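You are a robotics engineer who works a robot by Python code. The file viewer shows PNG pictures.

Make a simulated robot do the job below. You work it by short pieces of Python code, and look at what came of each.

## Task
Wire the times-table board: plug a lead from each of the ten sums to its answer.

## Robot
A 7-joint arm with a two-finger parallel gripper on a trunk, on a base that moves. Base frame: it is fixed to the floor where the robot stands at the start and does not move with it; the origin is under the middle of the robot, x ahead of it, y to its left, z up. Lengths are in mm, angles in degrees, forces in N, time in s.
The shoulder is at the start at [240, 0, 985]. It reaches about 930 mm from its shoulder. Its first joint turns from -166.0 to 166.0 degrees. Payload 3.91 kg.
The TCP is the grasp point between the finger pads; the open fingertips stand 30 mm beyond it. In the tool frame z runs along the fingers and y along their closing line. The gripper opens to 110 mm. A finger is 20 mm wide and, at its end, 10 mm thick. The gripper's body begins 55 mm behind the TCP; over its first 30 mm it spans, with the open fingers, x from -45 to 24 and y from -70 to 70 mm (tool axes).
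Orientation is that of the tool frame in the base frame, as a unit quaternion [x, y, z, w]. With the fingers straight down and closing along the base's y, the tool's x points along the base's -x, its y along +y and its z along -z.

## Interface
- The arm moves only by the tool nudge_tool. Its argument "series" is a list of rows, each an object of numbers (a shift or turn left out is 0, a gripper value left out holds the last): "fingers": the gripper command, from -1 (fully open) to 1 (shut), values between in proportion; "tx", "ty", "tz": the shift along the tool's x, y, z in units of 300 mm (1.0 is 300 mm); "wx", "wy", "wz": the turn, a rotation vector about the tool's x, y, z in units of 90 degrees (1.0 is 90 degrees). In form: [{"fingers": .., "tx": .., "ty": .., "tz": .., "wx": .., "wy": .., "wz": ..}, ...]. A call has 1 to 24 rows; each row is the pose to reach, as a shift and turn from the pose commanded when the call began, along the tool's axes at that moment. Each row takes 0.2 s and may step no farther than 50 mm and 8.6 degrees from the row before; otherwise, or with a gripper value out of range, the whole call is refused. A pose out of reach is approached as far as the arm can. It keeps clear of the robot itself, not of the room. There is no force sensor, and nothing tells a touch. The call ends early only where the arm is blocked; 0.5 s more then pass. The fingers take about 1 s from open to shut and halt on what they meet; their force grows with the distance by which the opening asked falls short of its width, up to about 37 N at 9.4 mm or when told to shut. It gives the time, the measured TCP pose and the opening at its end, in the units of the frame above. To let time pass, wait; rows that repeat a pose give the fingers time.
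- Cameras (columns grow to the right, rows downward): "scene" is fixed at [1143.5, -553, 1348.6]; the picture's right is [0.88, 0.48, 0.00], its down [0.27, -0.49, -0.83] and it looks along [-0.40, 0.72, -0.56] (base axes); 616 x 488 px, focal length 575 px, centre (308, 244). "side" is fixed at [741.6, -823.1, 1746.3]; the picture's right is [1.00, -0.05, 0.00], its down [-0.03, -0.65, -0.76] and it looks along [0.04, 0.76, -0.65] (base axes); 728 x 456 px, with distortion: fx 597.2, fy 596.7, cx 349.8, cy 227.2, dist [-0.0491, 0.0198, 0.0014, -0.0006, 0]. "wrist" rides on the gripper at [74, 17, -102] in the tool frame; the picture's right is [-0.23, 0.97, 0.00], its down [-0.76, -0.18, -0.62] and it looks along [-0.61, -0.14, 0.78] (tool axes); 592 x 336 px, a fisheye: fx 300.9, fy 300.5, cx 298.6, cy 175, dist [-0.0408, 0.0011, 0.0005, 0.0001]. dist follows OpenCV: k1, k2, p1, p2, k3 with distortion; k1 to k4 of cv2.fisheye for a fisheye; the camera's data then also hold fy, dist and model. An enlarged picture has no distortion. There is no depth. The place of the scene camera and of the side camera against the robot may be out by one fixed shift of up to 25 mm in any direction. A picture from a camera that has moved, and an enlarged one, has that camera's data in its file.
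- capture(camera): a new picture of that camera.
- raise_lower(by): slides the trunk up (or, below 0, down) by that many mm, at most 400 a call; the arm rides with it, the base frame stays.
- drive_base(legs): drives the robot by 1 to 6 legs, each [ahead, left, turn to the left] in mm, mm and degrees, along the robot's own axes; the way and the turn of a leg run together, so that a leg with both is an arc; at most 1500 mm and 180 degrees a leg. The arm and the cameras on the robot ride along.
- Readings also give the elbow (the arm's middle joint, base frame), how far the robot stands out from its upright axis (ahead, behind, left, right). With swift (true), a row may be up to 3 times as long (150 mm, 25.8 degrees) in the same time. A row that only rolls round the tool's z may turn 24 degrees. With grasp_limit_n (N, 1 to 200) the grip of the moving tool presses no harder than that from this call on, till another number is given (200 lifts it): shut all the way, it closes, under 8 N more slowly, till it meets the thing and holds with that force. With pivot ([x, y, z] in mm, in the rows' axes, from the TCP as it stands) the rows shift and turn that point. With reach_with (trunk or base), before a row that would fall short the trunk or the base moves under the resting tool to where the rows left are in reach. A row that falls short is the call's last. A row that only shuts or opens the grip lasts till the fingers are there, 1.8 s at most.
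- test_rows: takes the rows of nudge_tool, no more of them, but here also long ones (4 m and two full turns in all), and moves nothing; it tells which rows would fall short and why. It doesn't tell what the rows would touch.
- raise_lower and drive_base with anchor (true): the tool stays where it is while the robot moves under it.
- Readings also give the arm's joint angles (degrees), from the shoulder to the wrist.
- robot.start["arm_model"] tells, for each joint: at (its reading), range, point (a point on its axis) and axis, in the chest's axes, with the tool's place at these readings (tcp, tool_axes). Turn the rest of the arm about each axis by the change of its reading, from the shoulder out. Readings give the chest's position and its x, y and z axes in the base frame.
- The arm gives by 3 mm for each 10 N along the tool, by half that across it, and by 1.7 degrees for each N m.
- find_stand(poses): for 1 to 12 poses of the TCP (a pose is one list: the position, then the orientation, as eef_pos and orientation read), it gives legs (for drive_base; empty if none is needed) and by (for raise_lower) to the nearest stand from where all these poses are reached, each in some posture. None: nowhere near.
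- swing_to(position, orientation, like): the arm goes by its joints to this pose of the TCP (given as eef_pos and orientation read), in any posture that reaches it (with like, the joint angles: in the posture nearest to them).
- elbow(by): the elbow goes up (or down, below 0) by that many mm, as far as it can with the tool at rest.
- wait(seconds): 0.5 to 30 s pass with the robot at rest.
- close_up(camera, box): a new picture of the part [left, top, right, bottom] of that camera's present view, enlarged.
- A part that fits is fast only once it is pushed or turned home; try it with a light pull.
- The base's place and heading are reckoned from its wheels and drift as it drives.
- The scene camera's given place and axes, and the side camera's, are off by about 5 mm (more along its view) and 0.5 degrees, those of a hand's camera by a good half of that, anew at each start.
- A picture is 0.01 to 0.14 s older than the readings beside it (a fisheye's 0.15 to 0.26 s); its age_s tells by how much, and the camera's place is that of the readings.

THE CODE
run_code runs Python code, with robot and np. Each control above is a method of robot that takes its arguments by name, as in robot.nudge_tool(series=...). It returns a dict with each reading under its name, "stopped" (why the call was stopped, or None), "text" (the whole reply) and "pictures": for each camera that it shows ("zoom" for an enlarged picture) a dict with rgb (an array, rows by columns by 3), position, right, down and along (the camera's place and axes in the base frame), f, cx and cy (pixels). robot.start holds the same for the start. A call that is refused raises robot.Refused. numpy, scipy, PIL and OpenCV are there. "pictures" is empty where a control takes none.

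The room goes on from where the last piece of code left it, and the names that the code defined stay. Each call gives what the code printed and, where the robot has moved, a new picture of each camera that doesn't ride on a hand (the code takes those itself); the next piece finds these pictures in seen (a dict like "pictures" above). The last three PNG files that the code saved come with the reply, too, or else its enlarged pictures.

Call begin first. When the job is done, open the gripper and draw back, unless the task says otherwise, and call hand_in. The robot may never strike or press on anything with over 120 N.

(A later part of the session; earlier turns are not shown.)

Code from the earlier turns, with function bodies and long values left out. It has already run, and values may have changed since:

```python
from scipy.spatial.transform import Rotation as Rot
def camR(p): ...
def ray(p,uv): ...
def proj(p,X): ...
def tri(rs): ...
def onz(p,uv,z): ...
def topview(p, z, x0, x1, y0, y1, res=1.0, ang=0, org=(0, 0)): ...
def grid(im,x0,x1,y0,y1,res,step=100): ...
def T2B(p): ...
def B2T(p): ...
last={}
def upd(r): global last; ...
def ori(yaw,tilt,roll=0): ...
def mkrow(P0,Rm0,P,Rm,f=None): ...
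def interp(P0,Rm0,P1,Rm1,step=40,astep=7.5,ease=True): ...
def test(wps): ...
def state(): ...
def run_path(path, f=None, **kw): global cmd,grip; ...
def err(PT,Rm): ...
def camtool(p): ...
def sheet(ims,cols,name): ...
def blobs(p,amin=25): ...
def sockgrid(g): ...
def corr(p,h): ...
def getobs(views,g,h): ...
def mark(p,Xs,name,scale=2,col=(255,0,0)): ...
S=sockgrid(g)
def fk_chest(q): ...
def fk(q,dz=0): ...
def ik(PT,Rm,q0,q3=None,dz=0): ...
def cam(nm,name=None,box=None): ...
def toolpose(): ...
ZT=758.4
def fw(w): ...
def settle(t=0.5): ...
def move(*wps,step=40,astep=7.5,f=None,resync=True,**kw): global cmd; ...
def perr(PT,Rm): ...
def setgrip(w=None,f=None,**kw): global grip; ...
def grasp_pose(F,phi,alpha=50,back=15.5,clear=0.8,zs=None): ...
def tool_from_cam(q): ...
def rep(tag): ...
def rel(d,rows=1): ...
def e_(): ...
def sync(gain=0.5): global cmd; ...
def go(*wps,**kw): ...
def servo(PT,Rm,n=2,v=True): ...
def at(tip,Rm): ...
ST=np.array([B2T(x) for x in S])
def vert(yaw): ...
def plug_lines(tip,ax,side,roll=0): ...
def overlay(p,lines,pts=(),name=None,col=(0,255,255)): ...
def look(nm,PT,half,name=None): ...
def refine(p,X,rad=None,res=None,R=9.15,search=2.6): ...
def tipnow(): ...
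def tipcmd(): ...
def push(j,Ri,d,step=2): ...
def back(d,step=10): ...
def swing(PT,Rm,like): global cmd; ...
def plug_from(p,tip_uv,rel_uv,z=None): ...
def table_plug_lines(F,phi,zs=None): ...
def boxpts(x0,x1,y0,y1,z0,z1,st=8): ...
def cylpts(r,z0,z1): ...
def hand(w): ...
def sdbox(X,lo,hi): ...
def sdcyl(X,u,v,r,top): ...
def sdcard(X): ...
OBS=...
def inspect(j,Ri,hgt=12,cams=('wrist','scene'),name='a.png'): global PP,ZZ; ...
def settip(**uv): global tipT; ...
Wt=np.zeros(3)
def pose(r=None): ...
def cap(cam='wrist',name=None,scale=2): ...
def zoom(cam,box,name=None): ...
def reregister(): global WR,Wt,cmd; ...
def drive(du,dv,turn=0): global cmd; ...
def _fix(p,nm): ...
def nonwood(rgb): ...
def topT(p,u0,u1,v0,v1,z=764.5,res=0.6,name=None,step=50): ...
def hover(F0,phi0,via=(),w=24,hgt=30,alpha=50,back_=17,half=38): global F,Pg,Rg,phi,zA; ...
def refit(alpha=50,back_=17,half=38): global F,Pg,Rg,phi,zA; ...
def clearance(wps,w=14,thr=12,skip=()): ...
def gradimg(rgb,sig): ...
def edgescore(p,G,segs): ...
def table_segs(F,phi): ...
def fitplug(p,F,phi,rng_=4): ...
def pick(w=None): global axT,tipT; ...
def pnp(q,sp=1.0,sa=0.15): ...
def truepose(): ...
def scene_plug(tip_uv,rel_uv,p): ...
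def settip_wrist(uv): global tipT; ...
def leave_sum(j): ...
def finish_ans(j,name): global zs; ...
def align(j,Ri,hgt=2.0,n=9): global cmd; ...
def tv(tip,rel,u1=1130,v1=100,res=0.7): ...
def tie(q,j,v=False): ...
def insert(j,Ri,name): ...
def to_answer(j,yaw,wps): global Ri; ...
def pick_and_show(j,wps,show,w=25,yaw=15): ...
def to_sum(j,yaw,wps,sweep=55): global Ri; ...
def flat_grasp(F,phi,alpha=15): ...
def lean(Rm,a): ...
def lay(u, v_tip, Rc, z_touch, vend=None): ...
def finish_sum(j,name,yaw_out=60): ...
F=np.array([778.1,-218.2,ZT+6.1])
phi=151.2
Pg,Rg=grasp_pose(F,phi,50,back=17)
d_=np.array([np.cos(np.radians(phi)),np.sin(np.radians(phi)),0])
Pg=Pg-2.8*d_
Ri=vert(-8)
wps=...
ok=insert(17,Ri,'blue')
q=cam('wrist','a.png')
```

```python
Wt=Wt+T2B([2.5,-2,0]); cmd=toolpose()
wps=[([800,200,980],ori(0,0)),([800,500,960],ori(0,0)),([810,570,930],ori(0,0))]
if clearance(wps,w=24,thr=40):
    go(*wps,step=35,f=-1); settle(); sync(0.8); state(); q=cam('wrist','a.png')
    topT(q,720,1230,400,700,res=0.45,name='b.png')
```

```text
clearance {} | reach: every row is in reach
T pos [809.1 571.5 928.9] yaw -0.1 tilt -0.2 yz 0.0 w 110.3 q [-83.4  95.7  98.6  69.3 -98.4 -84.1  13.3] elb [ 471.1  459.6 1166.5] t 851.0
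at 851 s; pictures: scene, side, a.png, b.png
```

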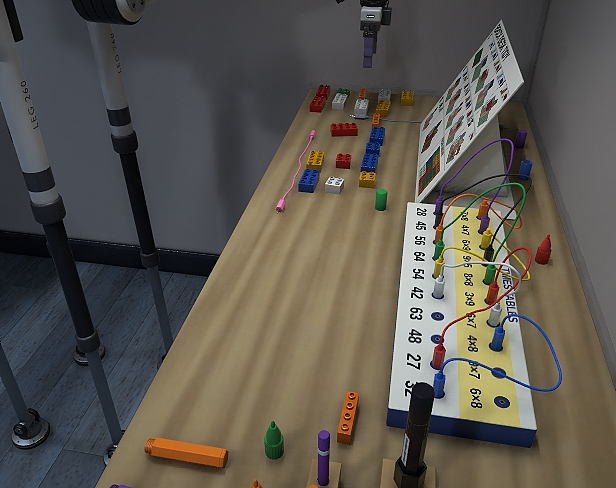

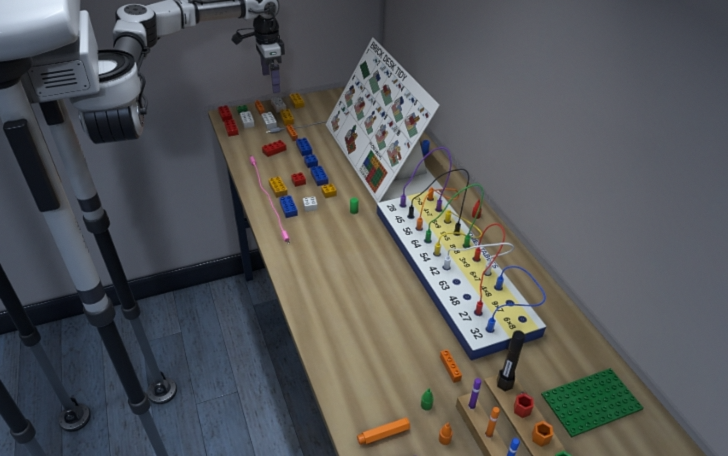

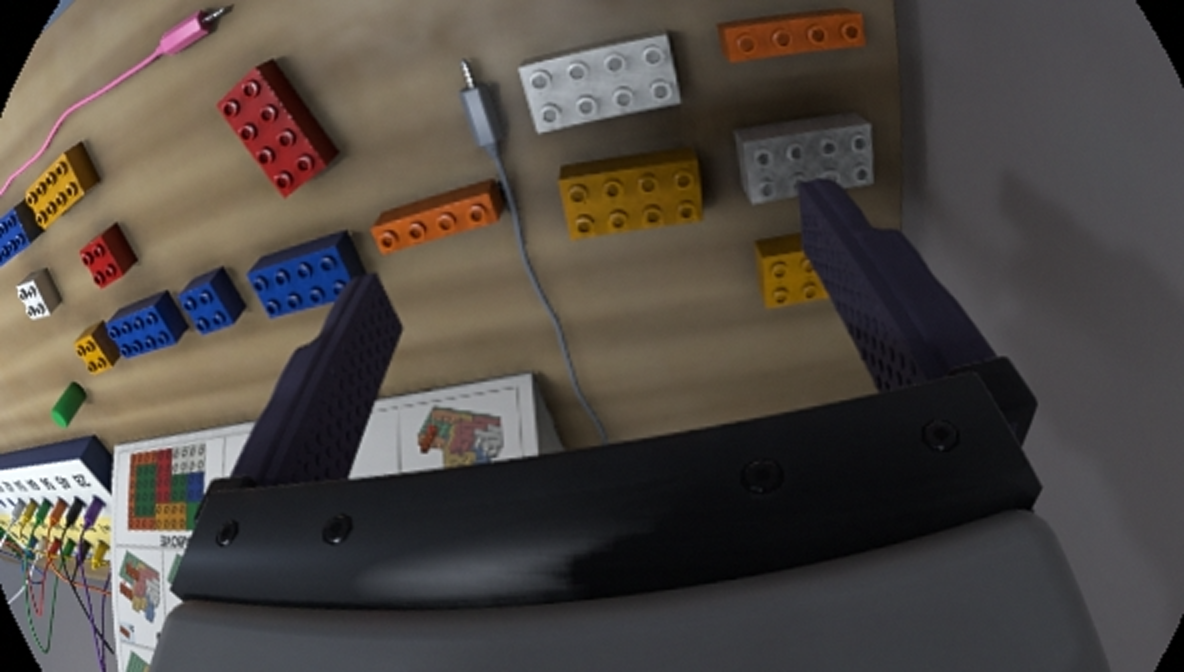

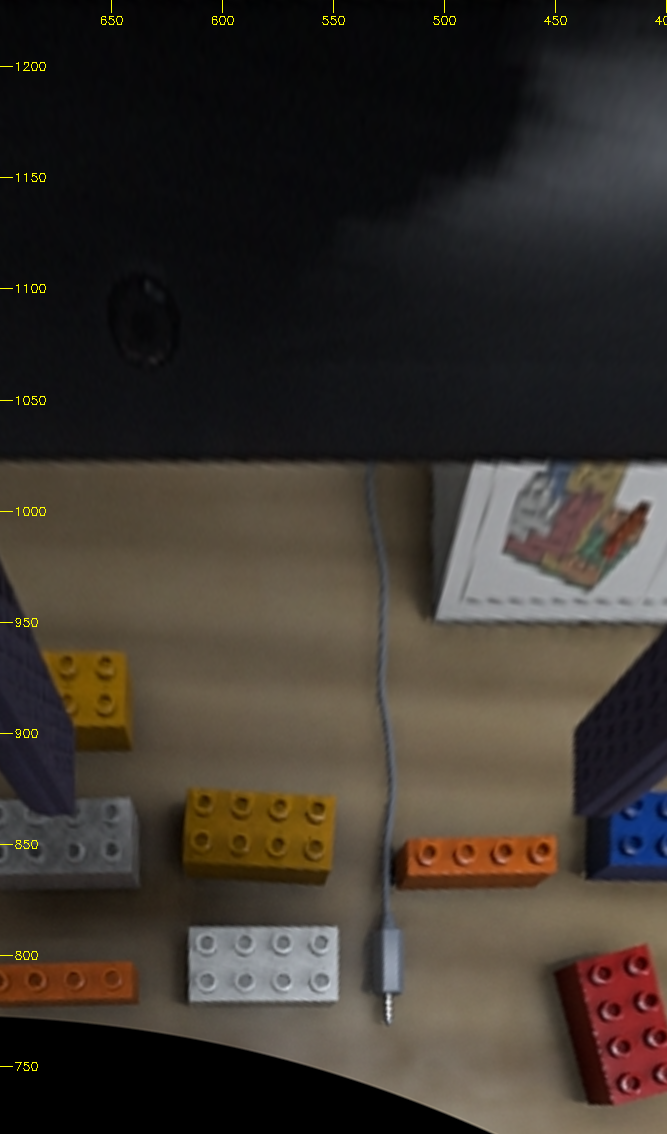

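```python
OBS['wbrick']=lambda X:sdbox(X,[779,547,700],[813,614,783]); OBS['obrick2']=lambda X:sdbox(X,[830,455,700],[848,521,783]); OBS['ybrick']=lambda X:sdbox(X,[834,551,700],[868,617,783]); OBS['rbrick']=lambda X:sdbox(X,[733,395,700],[803,450,783])
OBS['bricks']=lambda X:sdbox(X,[706,110,700],[865,440,783])
F=np.array([783,525.5,ZT+6.1]); phi=180
Pg,Rg=flat_grasp(F,phi,10)
if clearance([(Pg+[0,0,50],Rg),(Pg,Rg)],w=19,thr=20):
    go((Pg+[0,0,80],Rg),(Pg+[0,0,35],Rg),step=20,f=fw(28)); servo(Pg+[0,0,35],Rg,n=2); settle(); sync(0.4); state()
    zA=look('wrist',F+[12,0,0],48); F,phi=fitplug(zA,F,phi); L=table_plug_lines(F,phi); overlay(zA,[L[0],L[1],L[5]],name='a.png')
```

```text
clearance {('fing', 'wbrick'): (2.3, 0.91), ('fing', 'table'): (1.9, 0.91)} | reach: every row is in reach
  servo [0.53, -1.5, -0.39] [-0.0, 0.1, -0.04] 0
  servo [-0.52, 1.07, 0.08] [0.1, 0.24, 0.03] 0
T pos [797.2 525.7 828. ] yaw 0.1 tilt -10.1 yz 0.0 w 28.3 q [-79.2  88.1 105.5  71.  -92.  -84.7   6.5] elb [ 499.3  453.8 1120. ] t 856.1
  fit F [783. 527.] phi 177.1 score 0.72
  edge F [783.  527.5] phi 179.1
at 856 s; pictures: scene, side, a.png
```

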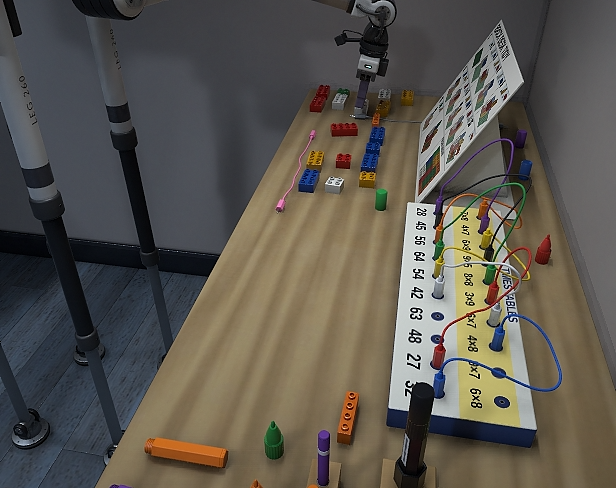

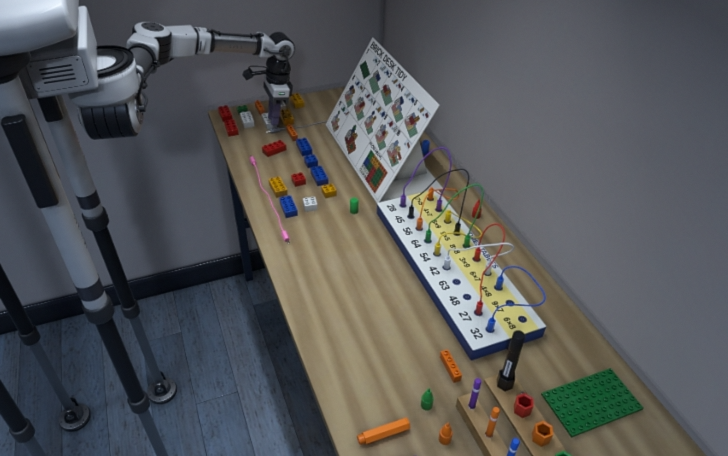

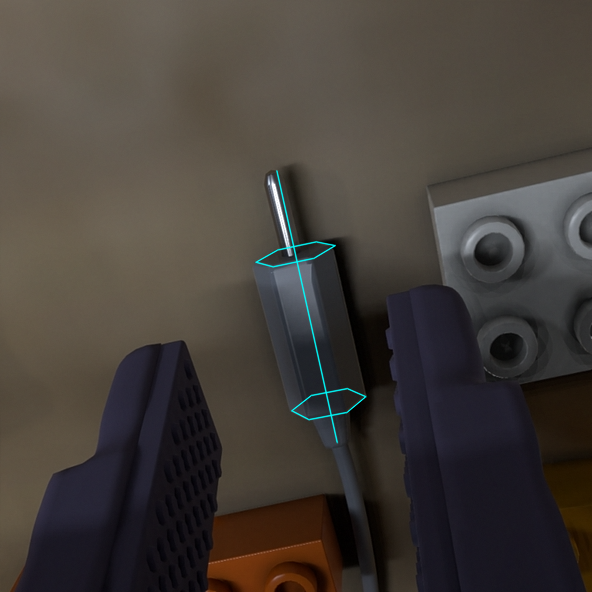

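```python
F=np.array([783,527,ZT+6.1]); phi=179.5
Pg,Rg=flat_grasp(F,phi,10); Pg=Pg+[0,-0.5,0.5]
setgrip(19); go((Pg+[0,0,26],Rg),step=6); settle(); sync(0.4); go((Pg+[0,0,12],Rg),step=5); settle()
look('wrist',F+[12,0,0],35,'a.png'); P,Rm,k=truepose(); print(B2T(P)-Pg)
go((Pg,Rg),step=4); settle(); print(setgrip(f=1)); look('wrist',F+[12,0,0],35,'b.png')
go((Pg+[3,0,20],Rg),(Pg+[10,5,50],Rg),step=8); settle(); look('scene',[850,530,790],130,'c.png');
```

```text
[-0.1 -0.6 11.4]
12.6
at 865 s; pictures: scene, side, a.png, b.png, c.png
```

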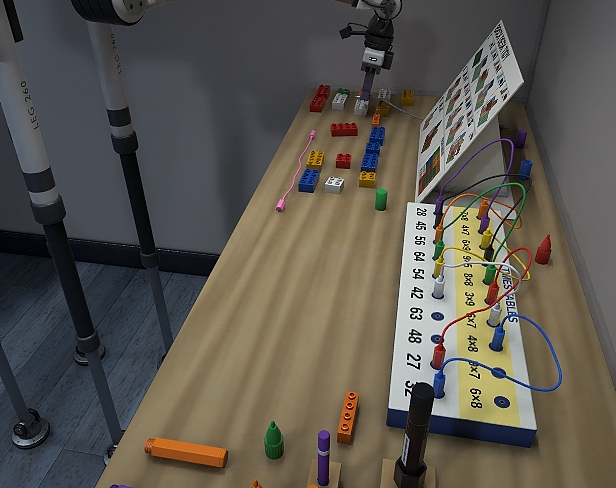

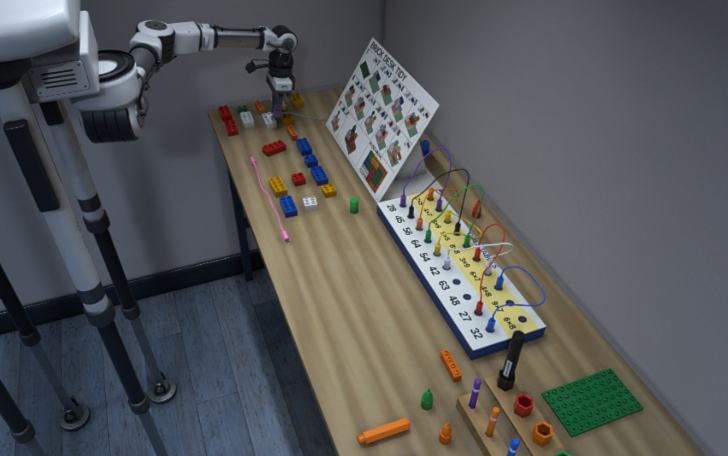

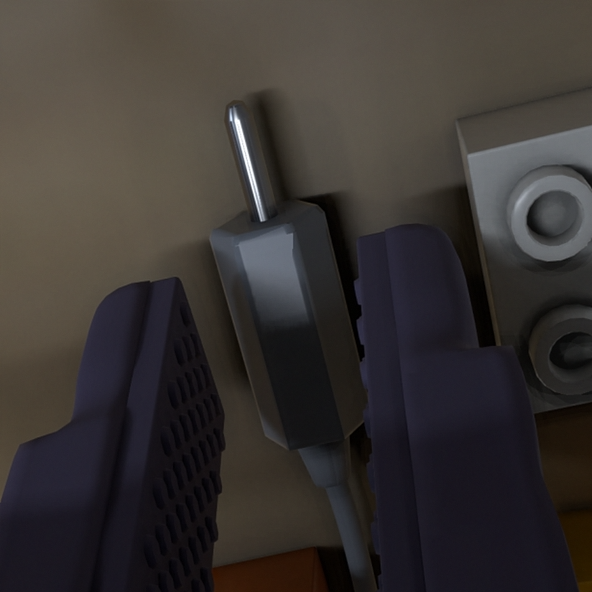

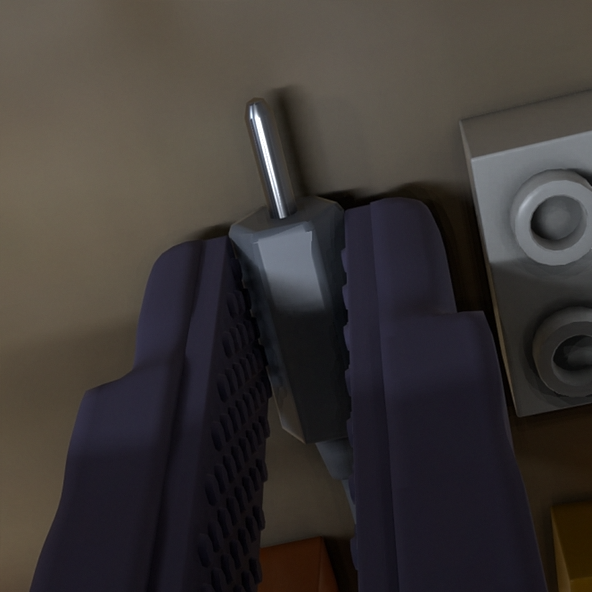

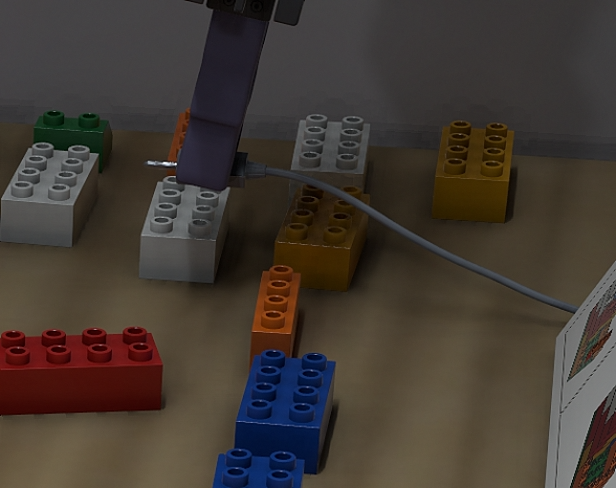

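```python
def leanv(Rm,a): return Rot.from_rotvec(T2B([a,0,0]),degrees=True).as_matrix()@Rm
Rc=Rg
wps=[([835,548,930],leanv(Rc,5)),([870,555,1040],leanv(Rc,20)),([885,555,1120],leanv(Rc,32)),([885,555,1195],leanv(Rc,42))]
if clearance(wps,thr=40,skip=('wbrick','ybrick','obrick2')):
    go(*wps[:2],step=14); go(*wps[2:],step=8); settle(2); state(); look('scene',[900,540,900],220,'a.png')
```

```text
clearance {} | reach: every row is in reach
T pos [ 884.7  557.8 1196.6] yaw -0.9 tilt -14.0 yz 41.9 w 12.6 q [ -63.   118.6  102.4   59.7  -77.8 -101.     6.3] elb [ 570.9  374.4 1296.5] t 875.7
at 876 s; pictures: scene, side, a.png
```

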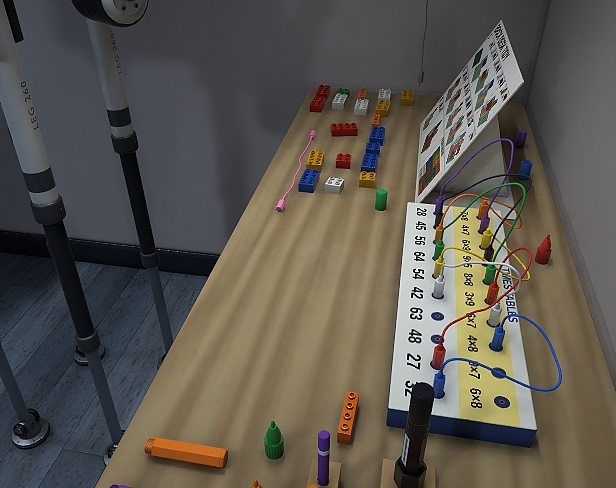

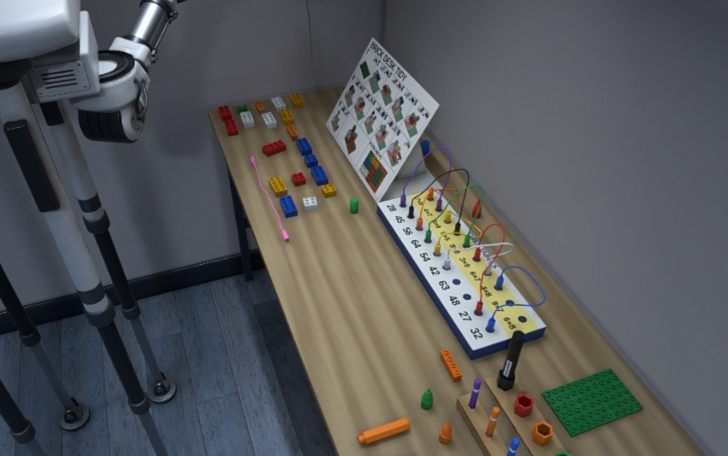

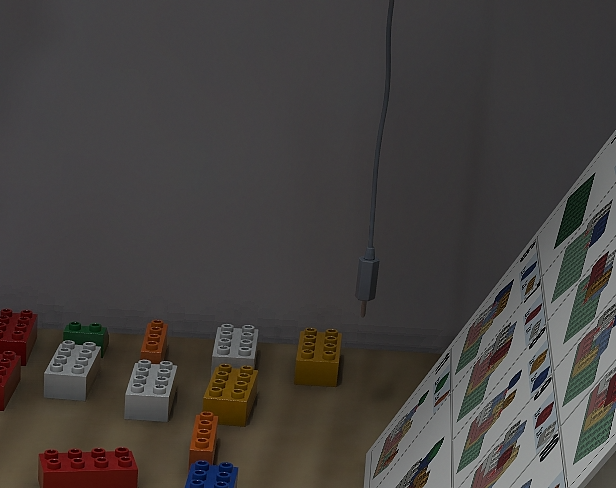

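```python
Rc=ori(90,-10)
wps=[([790,480,1200],leanv(Rg,30)),([780,250,1200],lean(ori(45,-10),10)),([800,20,1185],lean(Rc,15)),([805,0,1160],lean(Rc,12))]
_fg=flat_grasp
def flat_grasp(F,phi,alpha=10): return _fg(F,phi,alpha)
if clearance(wps,thr=40):
    go(*wps,step=15,astep=4); settle(2); state()
    lay(805,45,Rc,1132,vend=-365)
```

```text
clearance {} | reach: would fall short: row 2, 3, 4 (row 2: the arm would meet the robot's body; short by 232.0 mm and 57.0 degrees; another posture of the arm reaches the last pose; with reach_with the robot looks for a place from which the rows are in reach)
at 876 s; pictures: scene, side
```

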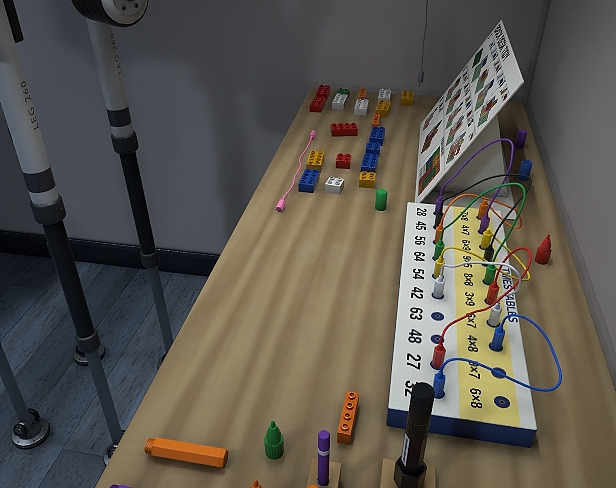

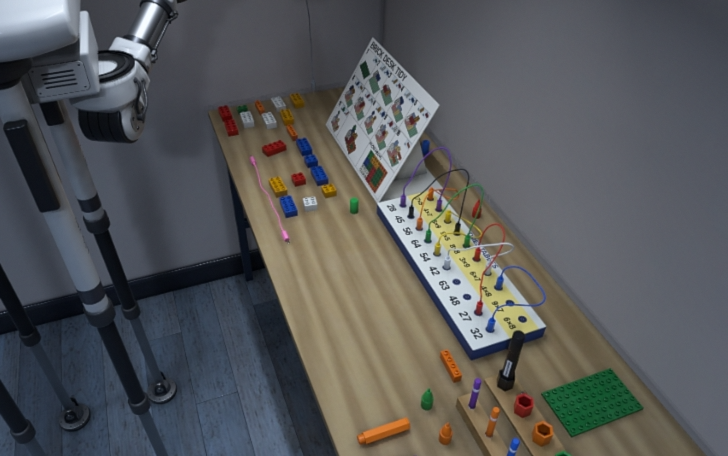

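```python
cands={
'A':[([830,500,1195],leanv(Rg,30)),([840,380,1190],leanv(ori(0,-10),12)),([840,230,1190],lean(ori(30,-10),10)),([825,60,1180],lean(ori(70,-10),15)),([805,0,1160],lean(Rc,12))],
'B':[([830,500,1195],leanv(Rg,30)),([840,380,1190],leanv(ori(0,-10),12)),([840,200,1190],ori(0,-5)),([830,20,1180],ori(20,0)),([805,0,1160],lean(Rc,12))],
'C':[([830,500,1195],leanv(Rg,30)),([850,380,1190],leanv(ori(0,10),12)),([850,200,1190],ori(10,20)),([830,20,1180],ori(40,15)),([805,0,1160],lean(Rc,12))]}
for k,w in cands.items(): print(k,test([(T2B(a),b) for a,b in w])['text'])
print(last['trunk travel left (down, up)'])
```

```text
A every row is in reach
B every row is in reach
C every row is in reach
[-650.0, 32.0]
at 876 s; pictures: scene, side
```

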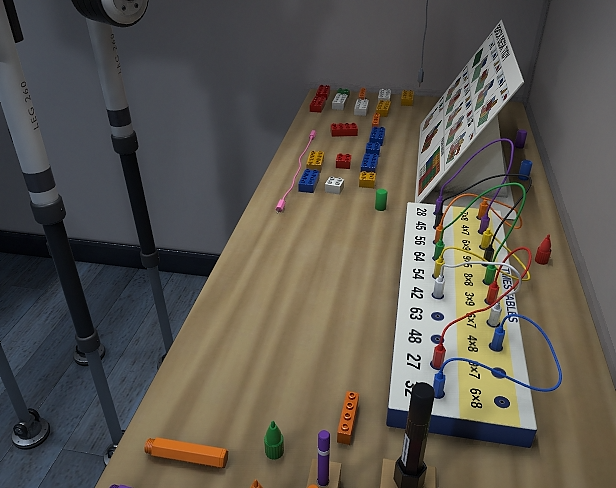

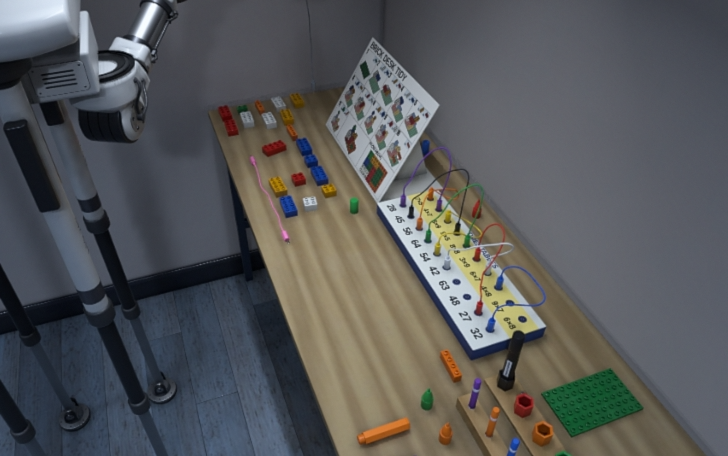

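```python
wps=[([830,500,1200],leanv(Rg,30)),([835,380,1200],leanv(ori(0,-10),12)),([835,230,1200],lean(ori(30,-10),10)),([820,60,1198],lean(ori(70,-10),18)),([805,0,1175],lean(Rc,15)),([805,0,1155],lean(Rc,12))]
if clearance(wps,thr=40):
    go(*wps,step=15,astep=4); settle(2); sync(0.8); state()
    lay(805,45,Rc,1132,vend=-365)
```

```text
clearance {} | reach: every row is in reach
T pos [ 806.7    1.  1156.8] yaw 90.2 tilt -10.7 yz -12.1 w 12.7 q [ -55.5  111.    67.5  115.3 -111.8  -85.5 -156.9] elb [ 606.1  357.3 1278.6] t 888.1
  clearance {('fing', 'table'): (1.9, 0.98)} | reach: every row is in reach
T pos [ 806.8 -271.   962.4] yaw 29.9 tilt -0.3 yz 0.1 w 25.9 q [  -1.9  109.5  106.1   87.5 -111.2  -75.7 -111.7] elb [ 723.6   76.4 1245.2] t 906.5
at 906 s; pictures: scene, side, a.png
```

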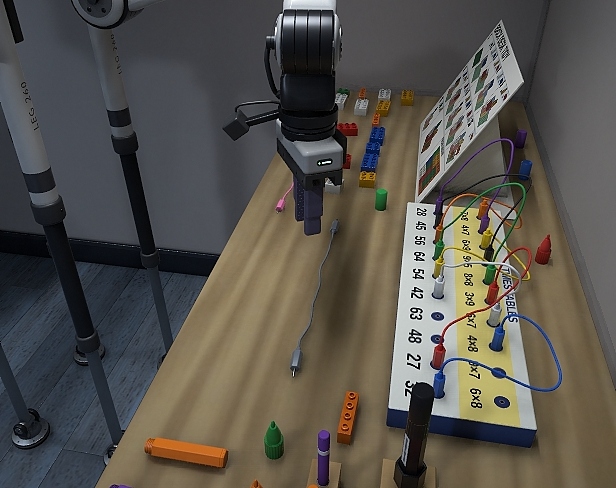

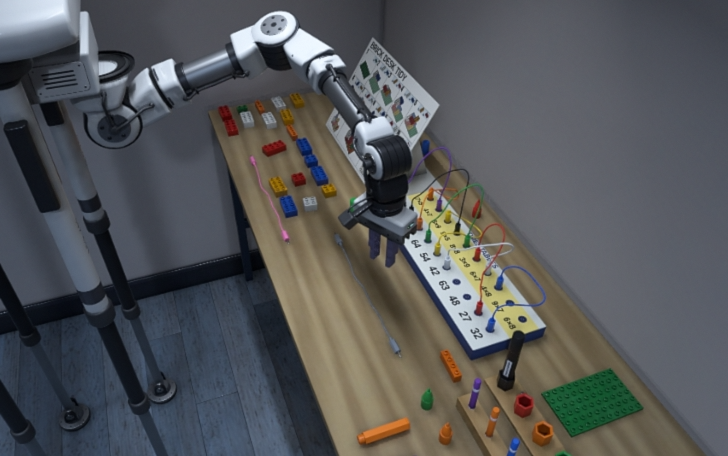

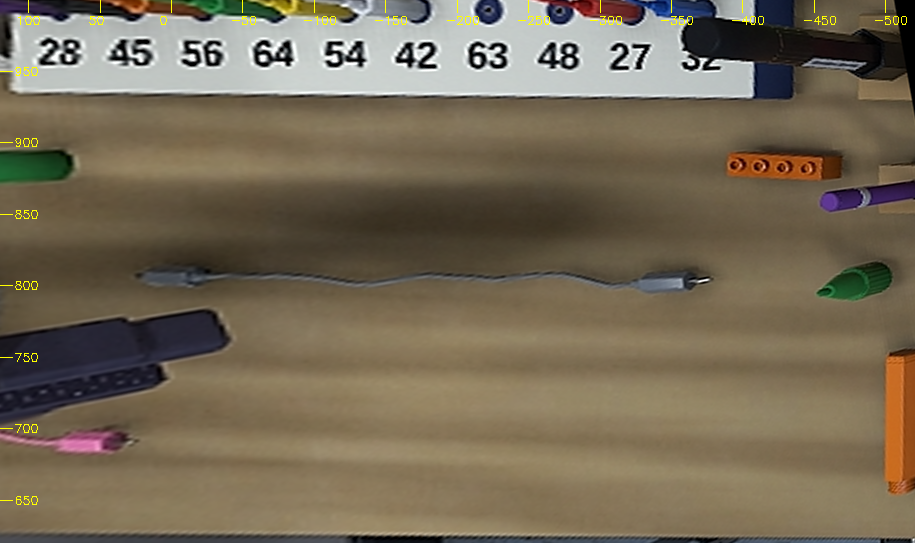

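```python
F=np.array([691,38,ZT+6.1]); phi=-90
Pg,Rg=flat_grasp(F,phi,10)
wps=[([740,-60,930],ori(60,-5)),(Pg+[0,0,80],Rg),(Pg+[0,0,35],Rg)]
if clearance(wps+[(Pg,Rg)],w=26,thr=20):
    go(*wps,step=30,f=fw(28)); servo(Pg+[0,0,35],Rg,n=2); settle(); sync(0.4); state()
    zA=look('wrist',F+[0,12,0],48); F,phi=fitplug(zA,F,phi); L=table_plug_lines(F,phi); overlay(zA,[L[0],L[1],L[5]],name='a.png')
```

```text
clearance {('fing', 'table'): (1.9, 0.97)} | reach: every row is in reach
  servo [-0.39, -4.7, 3.98] [0.01, 0.19, -0.0] 0
  servo [-0.36, -2.32, 0.77] [0.11, 0.24, 0.01] 0
T pos [691.2  52.8 826.3] yaw 90.0 tilt -9.9 yz 0.1 w 27.9 q [ -59.9  103.8  116.8  137.4  -82.3  -52.2 -166.9] elb [ 597.6  394.1 1207. ] t 912.3
  fit F [693.2  32.8] phi -90.0 score 0.79
  edge F [692.4  32.4] phi -92.0
at 912 s; pictures: scene, side, a.png
```

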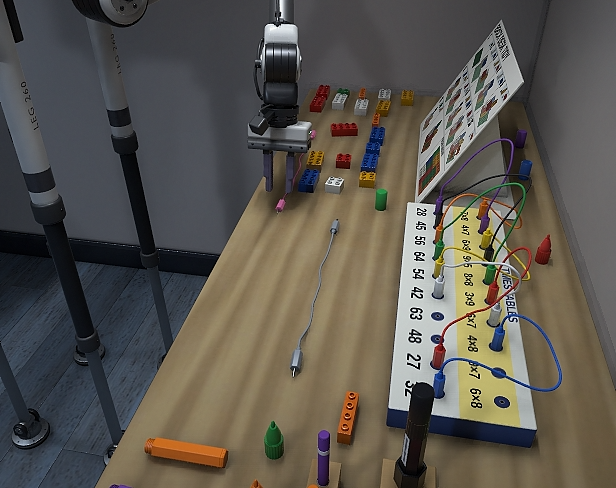

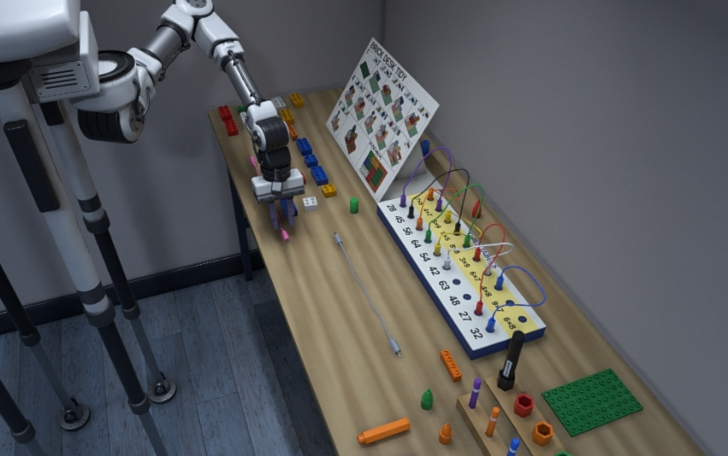

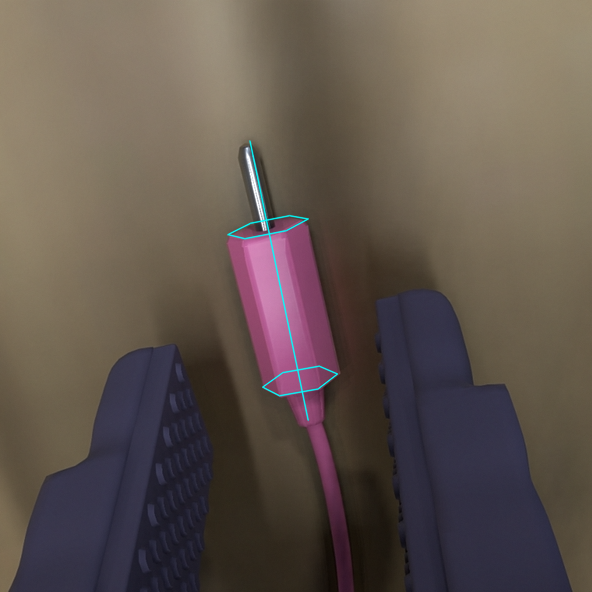

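```python
F=np.array([692.8,33,ZT+6.1]); phi=-90.5
Pg,Rg=flat_grasp(F,phi,10); Pg=Pg+[0,0,0.7]
Pe,Re=flat_grasp([715,-385,0],-115,10)
wps=[(Pg+[-8,-10,15],Rg),([668,-40,808],ori(80,-10)),([668,-290,808],ori(65,-10)),(Pe+[0,0,14],Re)]
if clearance([(Pg,Rg)]+wps+[(Pe,Re)],thr=20):
    setgrip(24); go((Pg+[0,0,10],Rg),step=8); go((Pg,Rg),step=4); settle(); print(setgrip(f=1))
    go(*wps,step=12); settle(); sync(0.8); go((Pe+[0,0,2],Re),step=4); settle(); setgrip(26); go((Pe+[0,0,60],Re),step=15)
    go(([800,-150,1000],ori(0,0))); settle(); state(); topT(cam('scene'),620,1000,-520,460,res=0.9,name='a.png')
```

```text
clearance {('fing', 'table'): (1.9, 0.97)} | reach: every row is in reach
12.7
T pos [ 803.1 -151.3  998.2] yaw -0.3 tilt 0.1 yz 0.2 w 25.7 q [-22.1  91.9  82.  104.3 -93.6 -97.4 -83.8] elb [ 730.3  203.5 1159.2] t 933.4
at 933 s; pictures: scene, side, a.png
```

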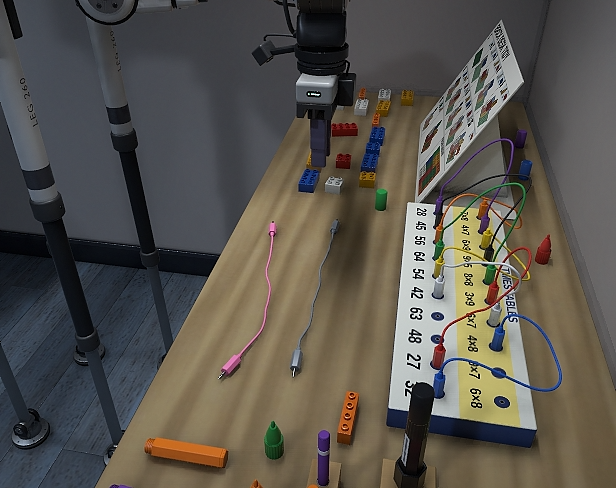

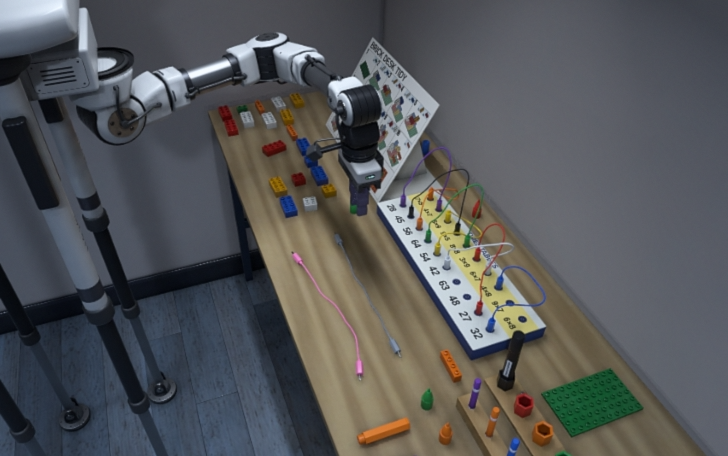

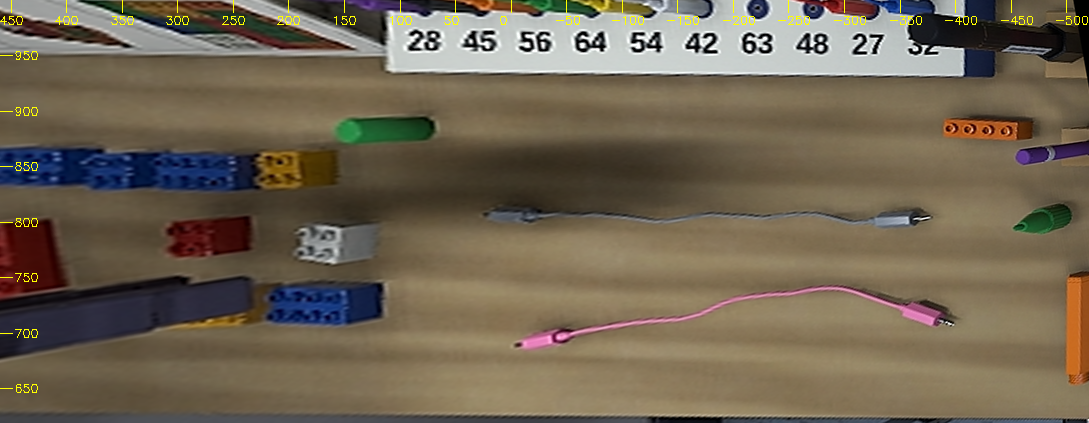

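```python
go(([800,120,1030],ori(0,0))); drive(0,0,1.7); drive(66,-465); state()
go(([900,-310,950],ori(0,0)),f=-1); settle(); reregister(); state()
q_=cam('wrist'); q2,n_,oo=pnp(q_,sp=4,sa=0.6); print(n_,B2T(q2['position']-q_['position']),B2T(Rot.from_matrix(camR(q2)@camR(q_).T).as_rotvec(degrees=True)).round(2).tolist())
mark(q2,S,'a.png');
```

```text
[101.0, 157.6, 17.7] [144.3 119.2   0. ]
[300.4, -263.0, 17.2] [ 205.6 -342.2    0. ]
T pos [ 867.9 -325.8 1029.4] yaw 1.4 tilt 0.0 yz 0.1 w 25.7 q [ -63.1   96.5   78.9  118.5 -100.8  -96.6  -58. ] elb [ 638.   -46.6 1187.9] t 941.2
  reregistered 3 shift [-1.  -0.9 -1.5] yaw 0.29
T pos [ 899.9 -310.5  945.7] yaw -0.4 tilt -0.2 yz 0.0 w 110.2 q [-61.3  91.2  88.3 113.2 -91.9 -91.3 -51.7] elb [ 652.6  -46.  1144.4] t 942.9
[6, 7, 9] [ 0.   0.  -0.1] [0.28, 0.0, -0.01]
at 943 s; pictures: scene, side, a.png
```

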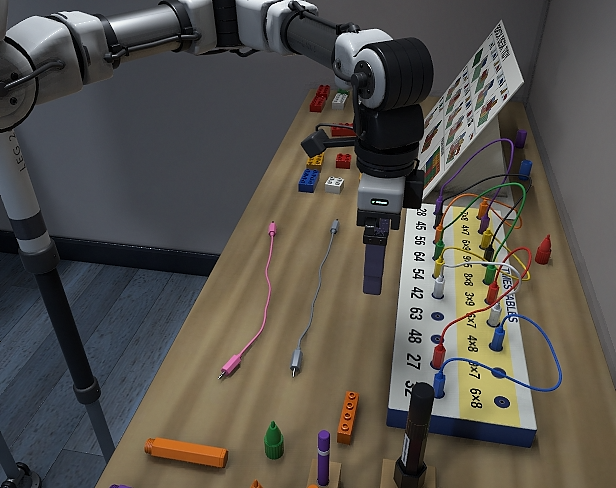

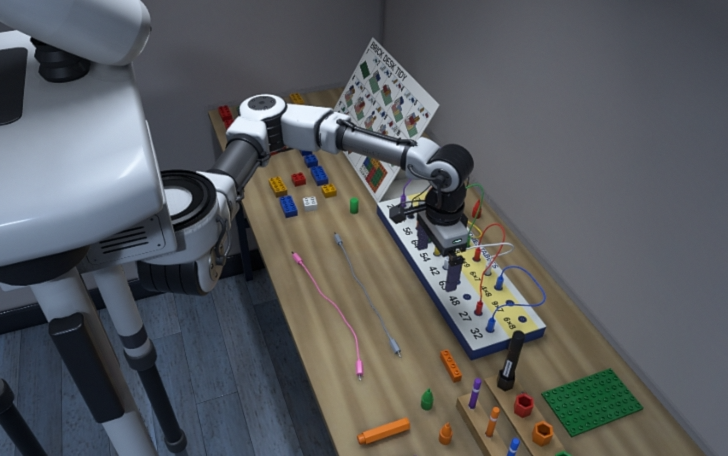

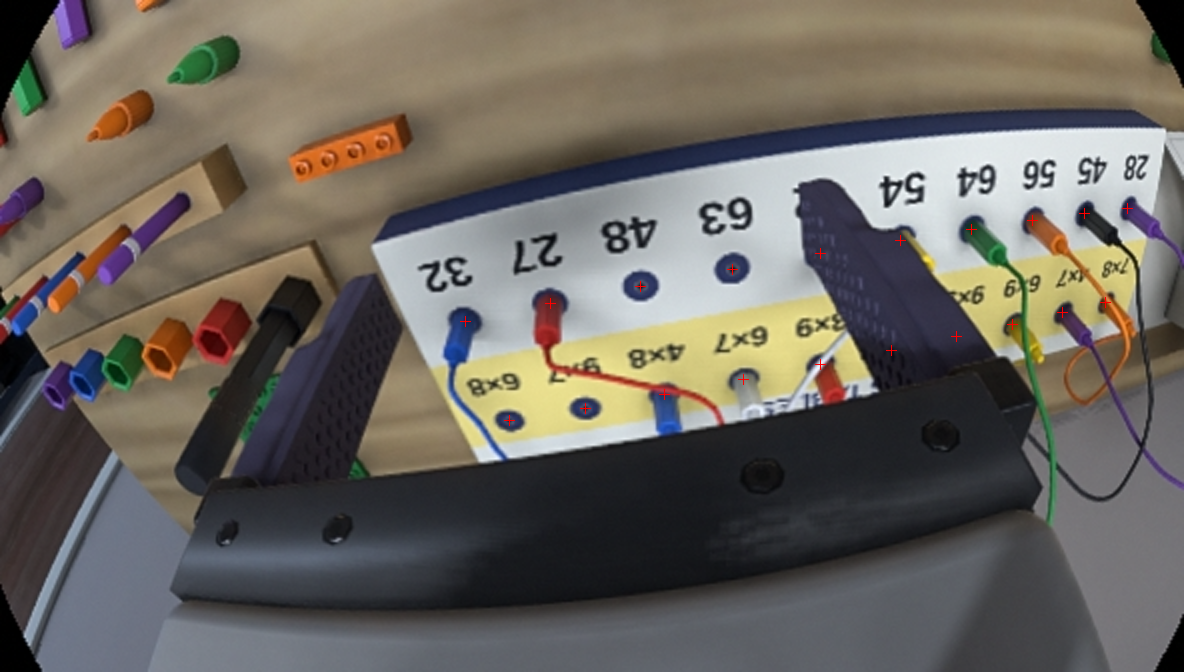

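```python
print(ST.round(1)); print(OBS.keys())
q=cam('scene','a.png'); topT(q,660,1130,-500,100,res=0.7,name='b.png'); cam('side','c.png'); state()
```

```text
[[ 991.4   24.7  796. ]
 [ 991.   -22.3  795.8]
 [ 990.6  -69.4  795.7]
 [ 990.3 -116.4  795.5]
 [ 989.9 -163.5  795.3]
 [ 989.6 -210.5  795.2]
 [ 989.2 -257.6  795. ]
 [ 988.9 -304.6  794.8]
 [ 988.5 -351.7  794.7]
 [ 988.2 -398.7  794.5]
 [1067.5   24.2  795.8]
 [1067.2  -22.9  795.7]
 [1066.8  -69.9  795.5]
 [1066.4 -117.   795.3]
 [1066.1 -164.1  795.1]
 [1065.7 -211.1  795. ]
 [1065.4 -258.2  794.8]
 [1065.  -305.2  794.6]
 [1064.7 -352.3  794.5]
 [1064.3 -399.3  794.3]]
dict_keys(['card', 'board', 'table', 'wall', 'marker', 'purplemk', 'rack', 'gcap', 'redtip', 'gtip', 'obrick', 'bricks', 'wbrick', 'obrick2', 'ybrick', 'rbrick'])
T pos [ 899.9 -310.5  945.7] yaw -0.4 tilt -0.2 yz 0.0 w 110.2 q [-61.3  91.2  88.3 113.2 -91.9 -91.3 -51.7] elb [ 652.6  -46.  1144.4] t 942.9
at 943 s; pictures: a.png, b.png, c.png
```

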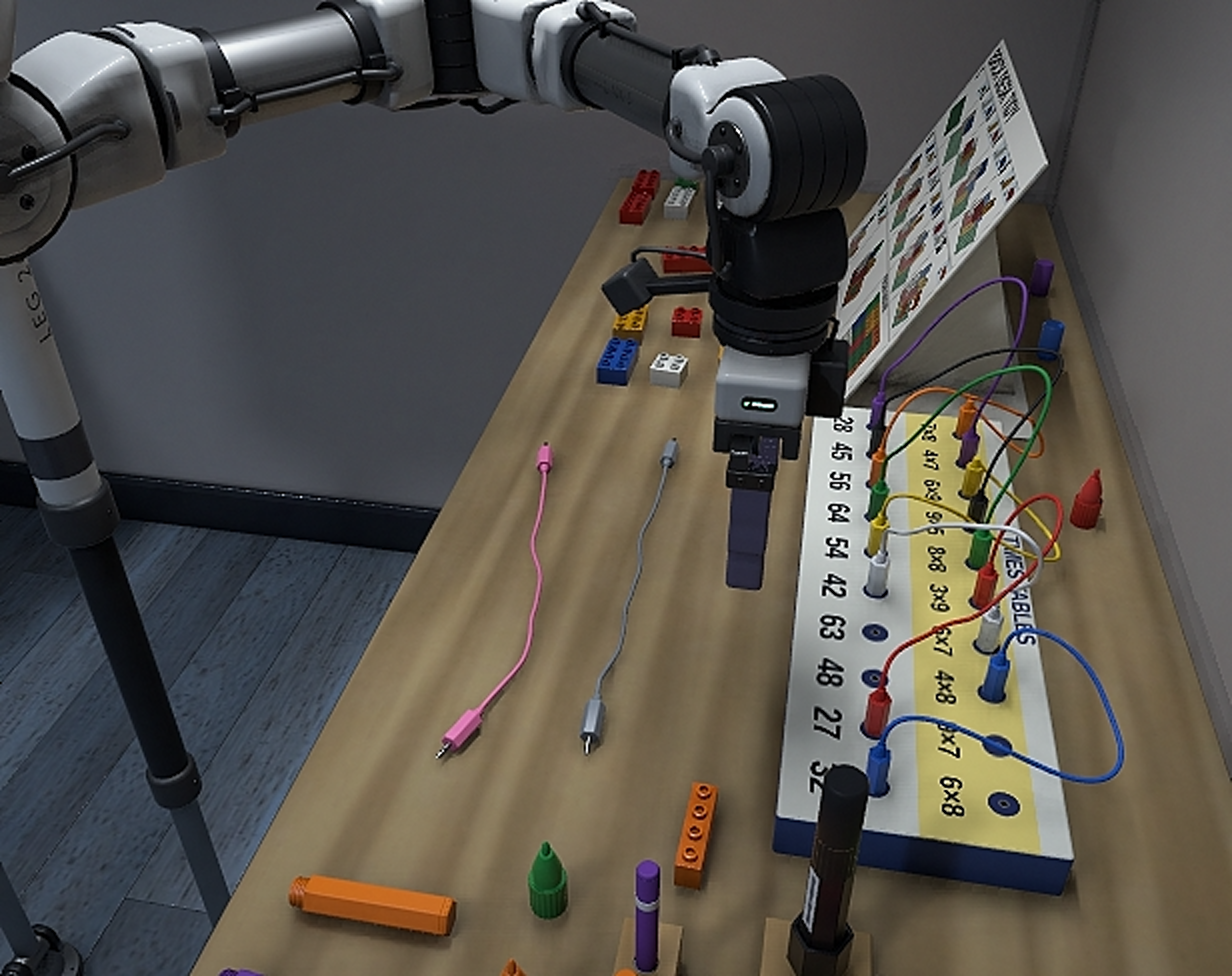

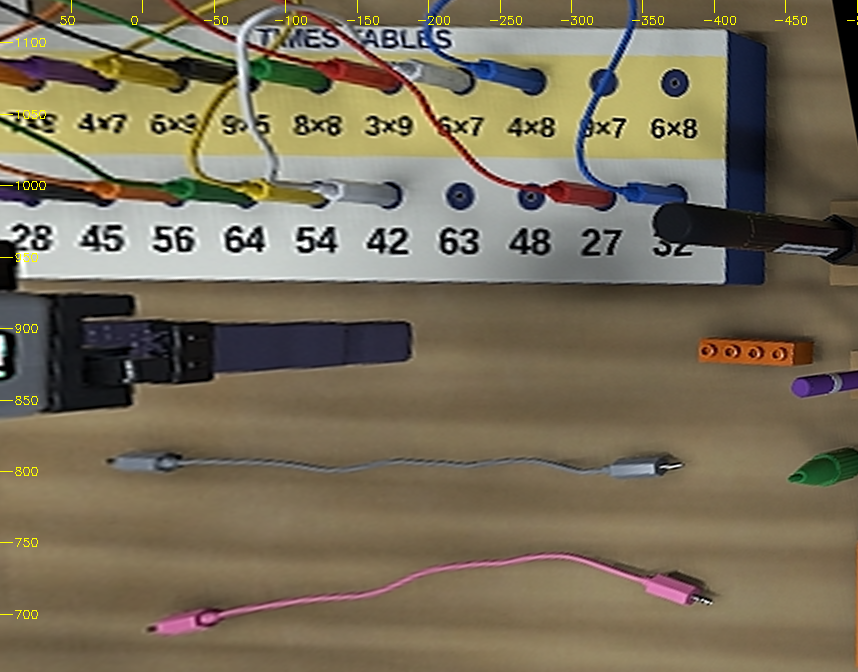

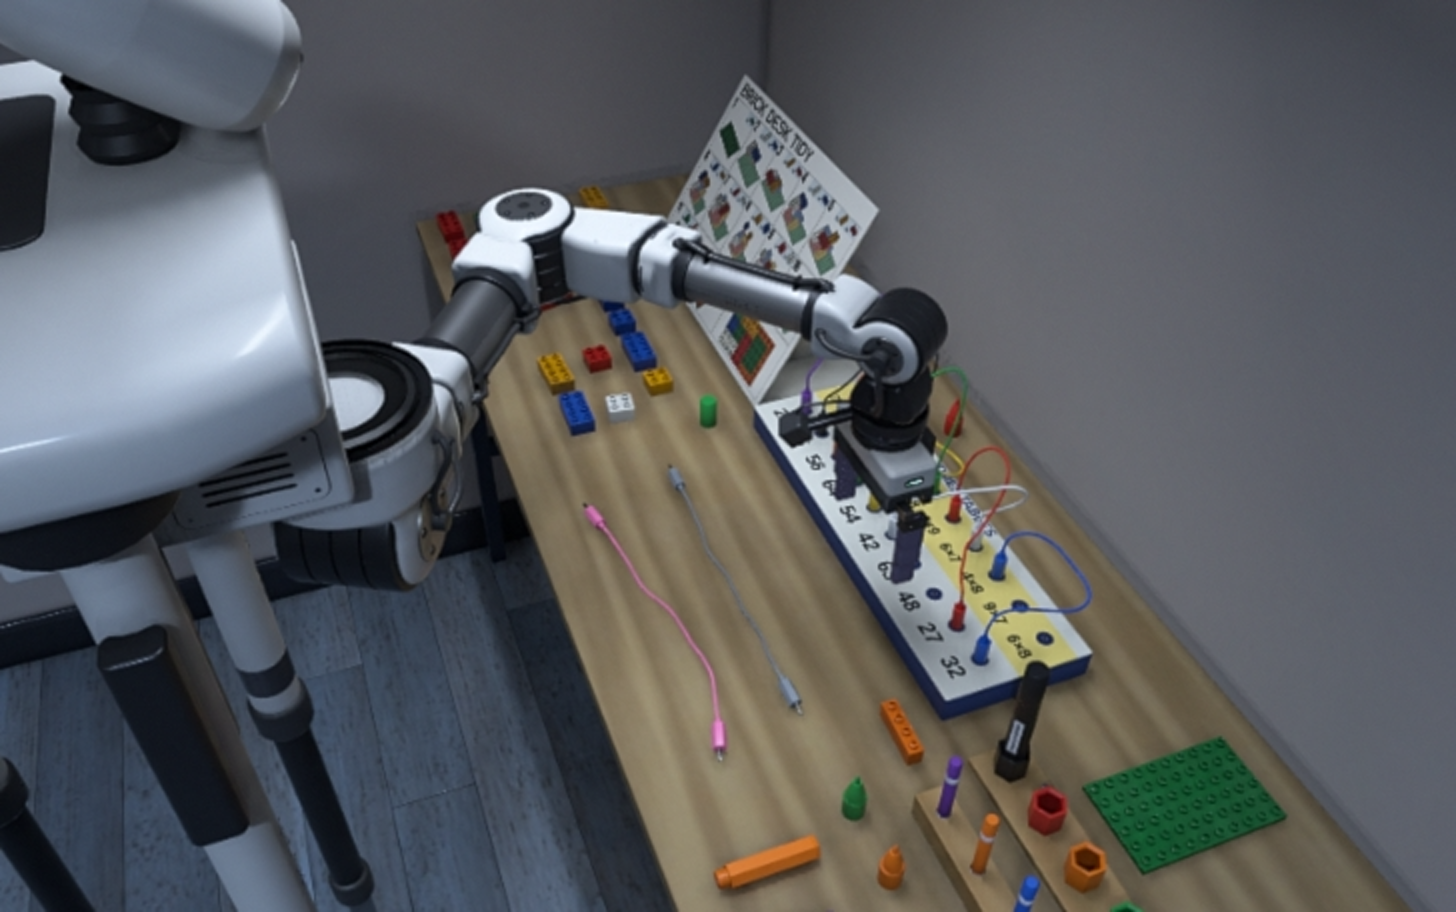

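```python
print(hover([807,9],90,via=[([847,-100,950],ori(-40,-20))],w=28))
```

```text
clearance {('fing', 'table'): (1.3, 0.97)} | reach: every row is in reach
  servo [-2.17, 3.74, -0.33] [-0.26, -0.26, 0.01] 2
T pos [806.2 -27.4 816.7] yaw -90.0 tilt -49.8 yz 0.1 w 27.7 q [-72.5 100.4 128.  116.9 -48.3 -90.5  34.3] elb [ 584.5  -13.  1178.2] t 948.3
  fit F [806.5   5.8] phi 87.8 score 0.87
  edge F [806.8   5.8] phi 88.3
True
at 948 s; pictures: scene, side, a.png
```

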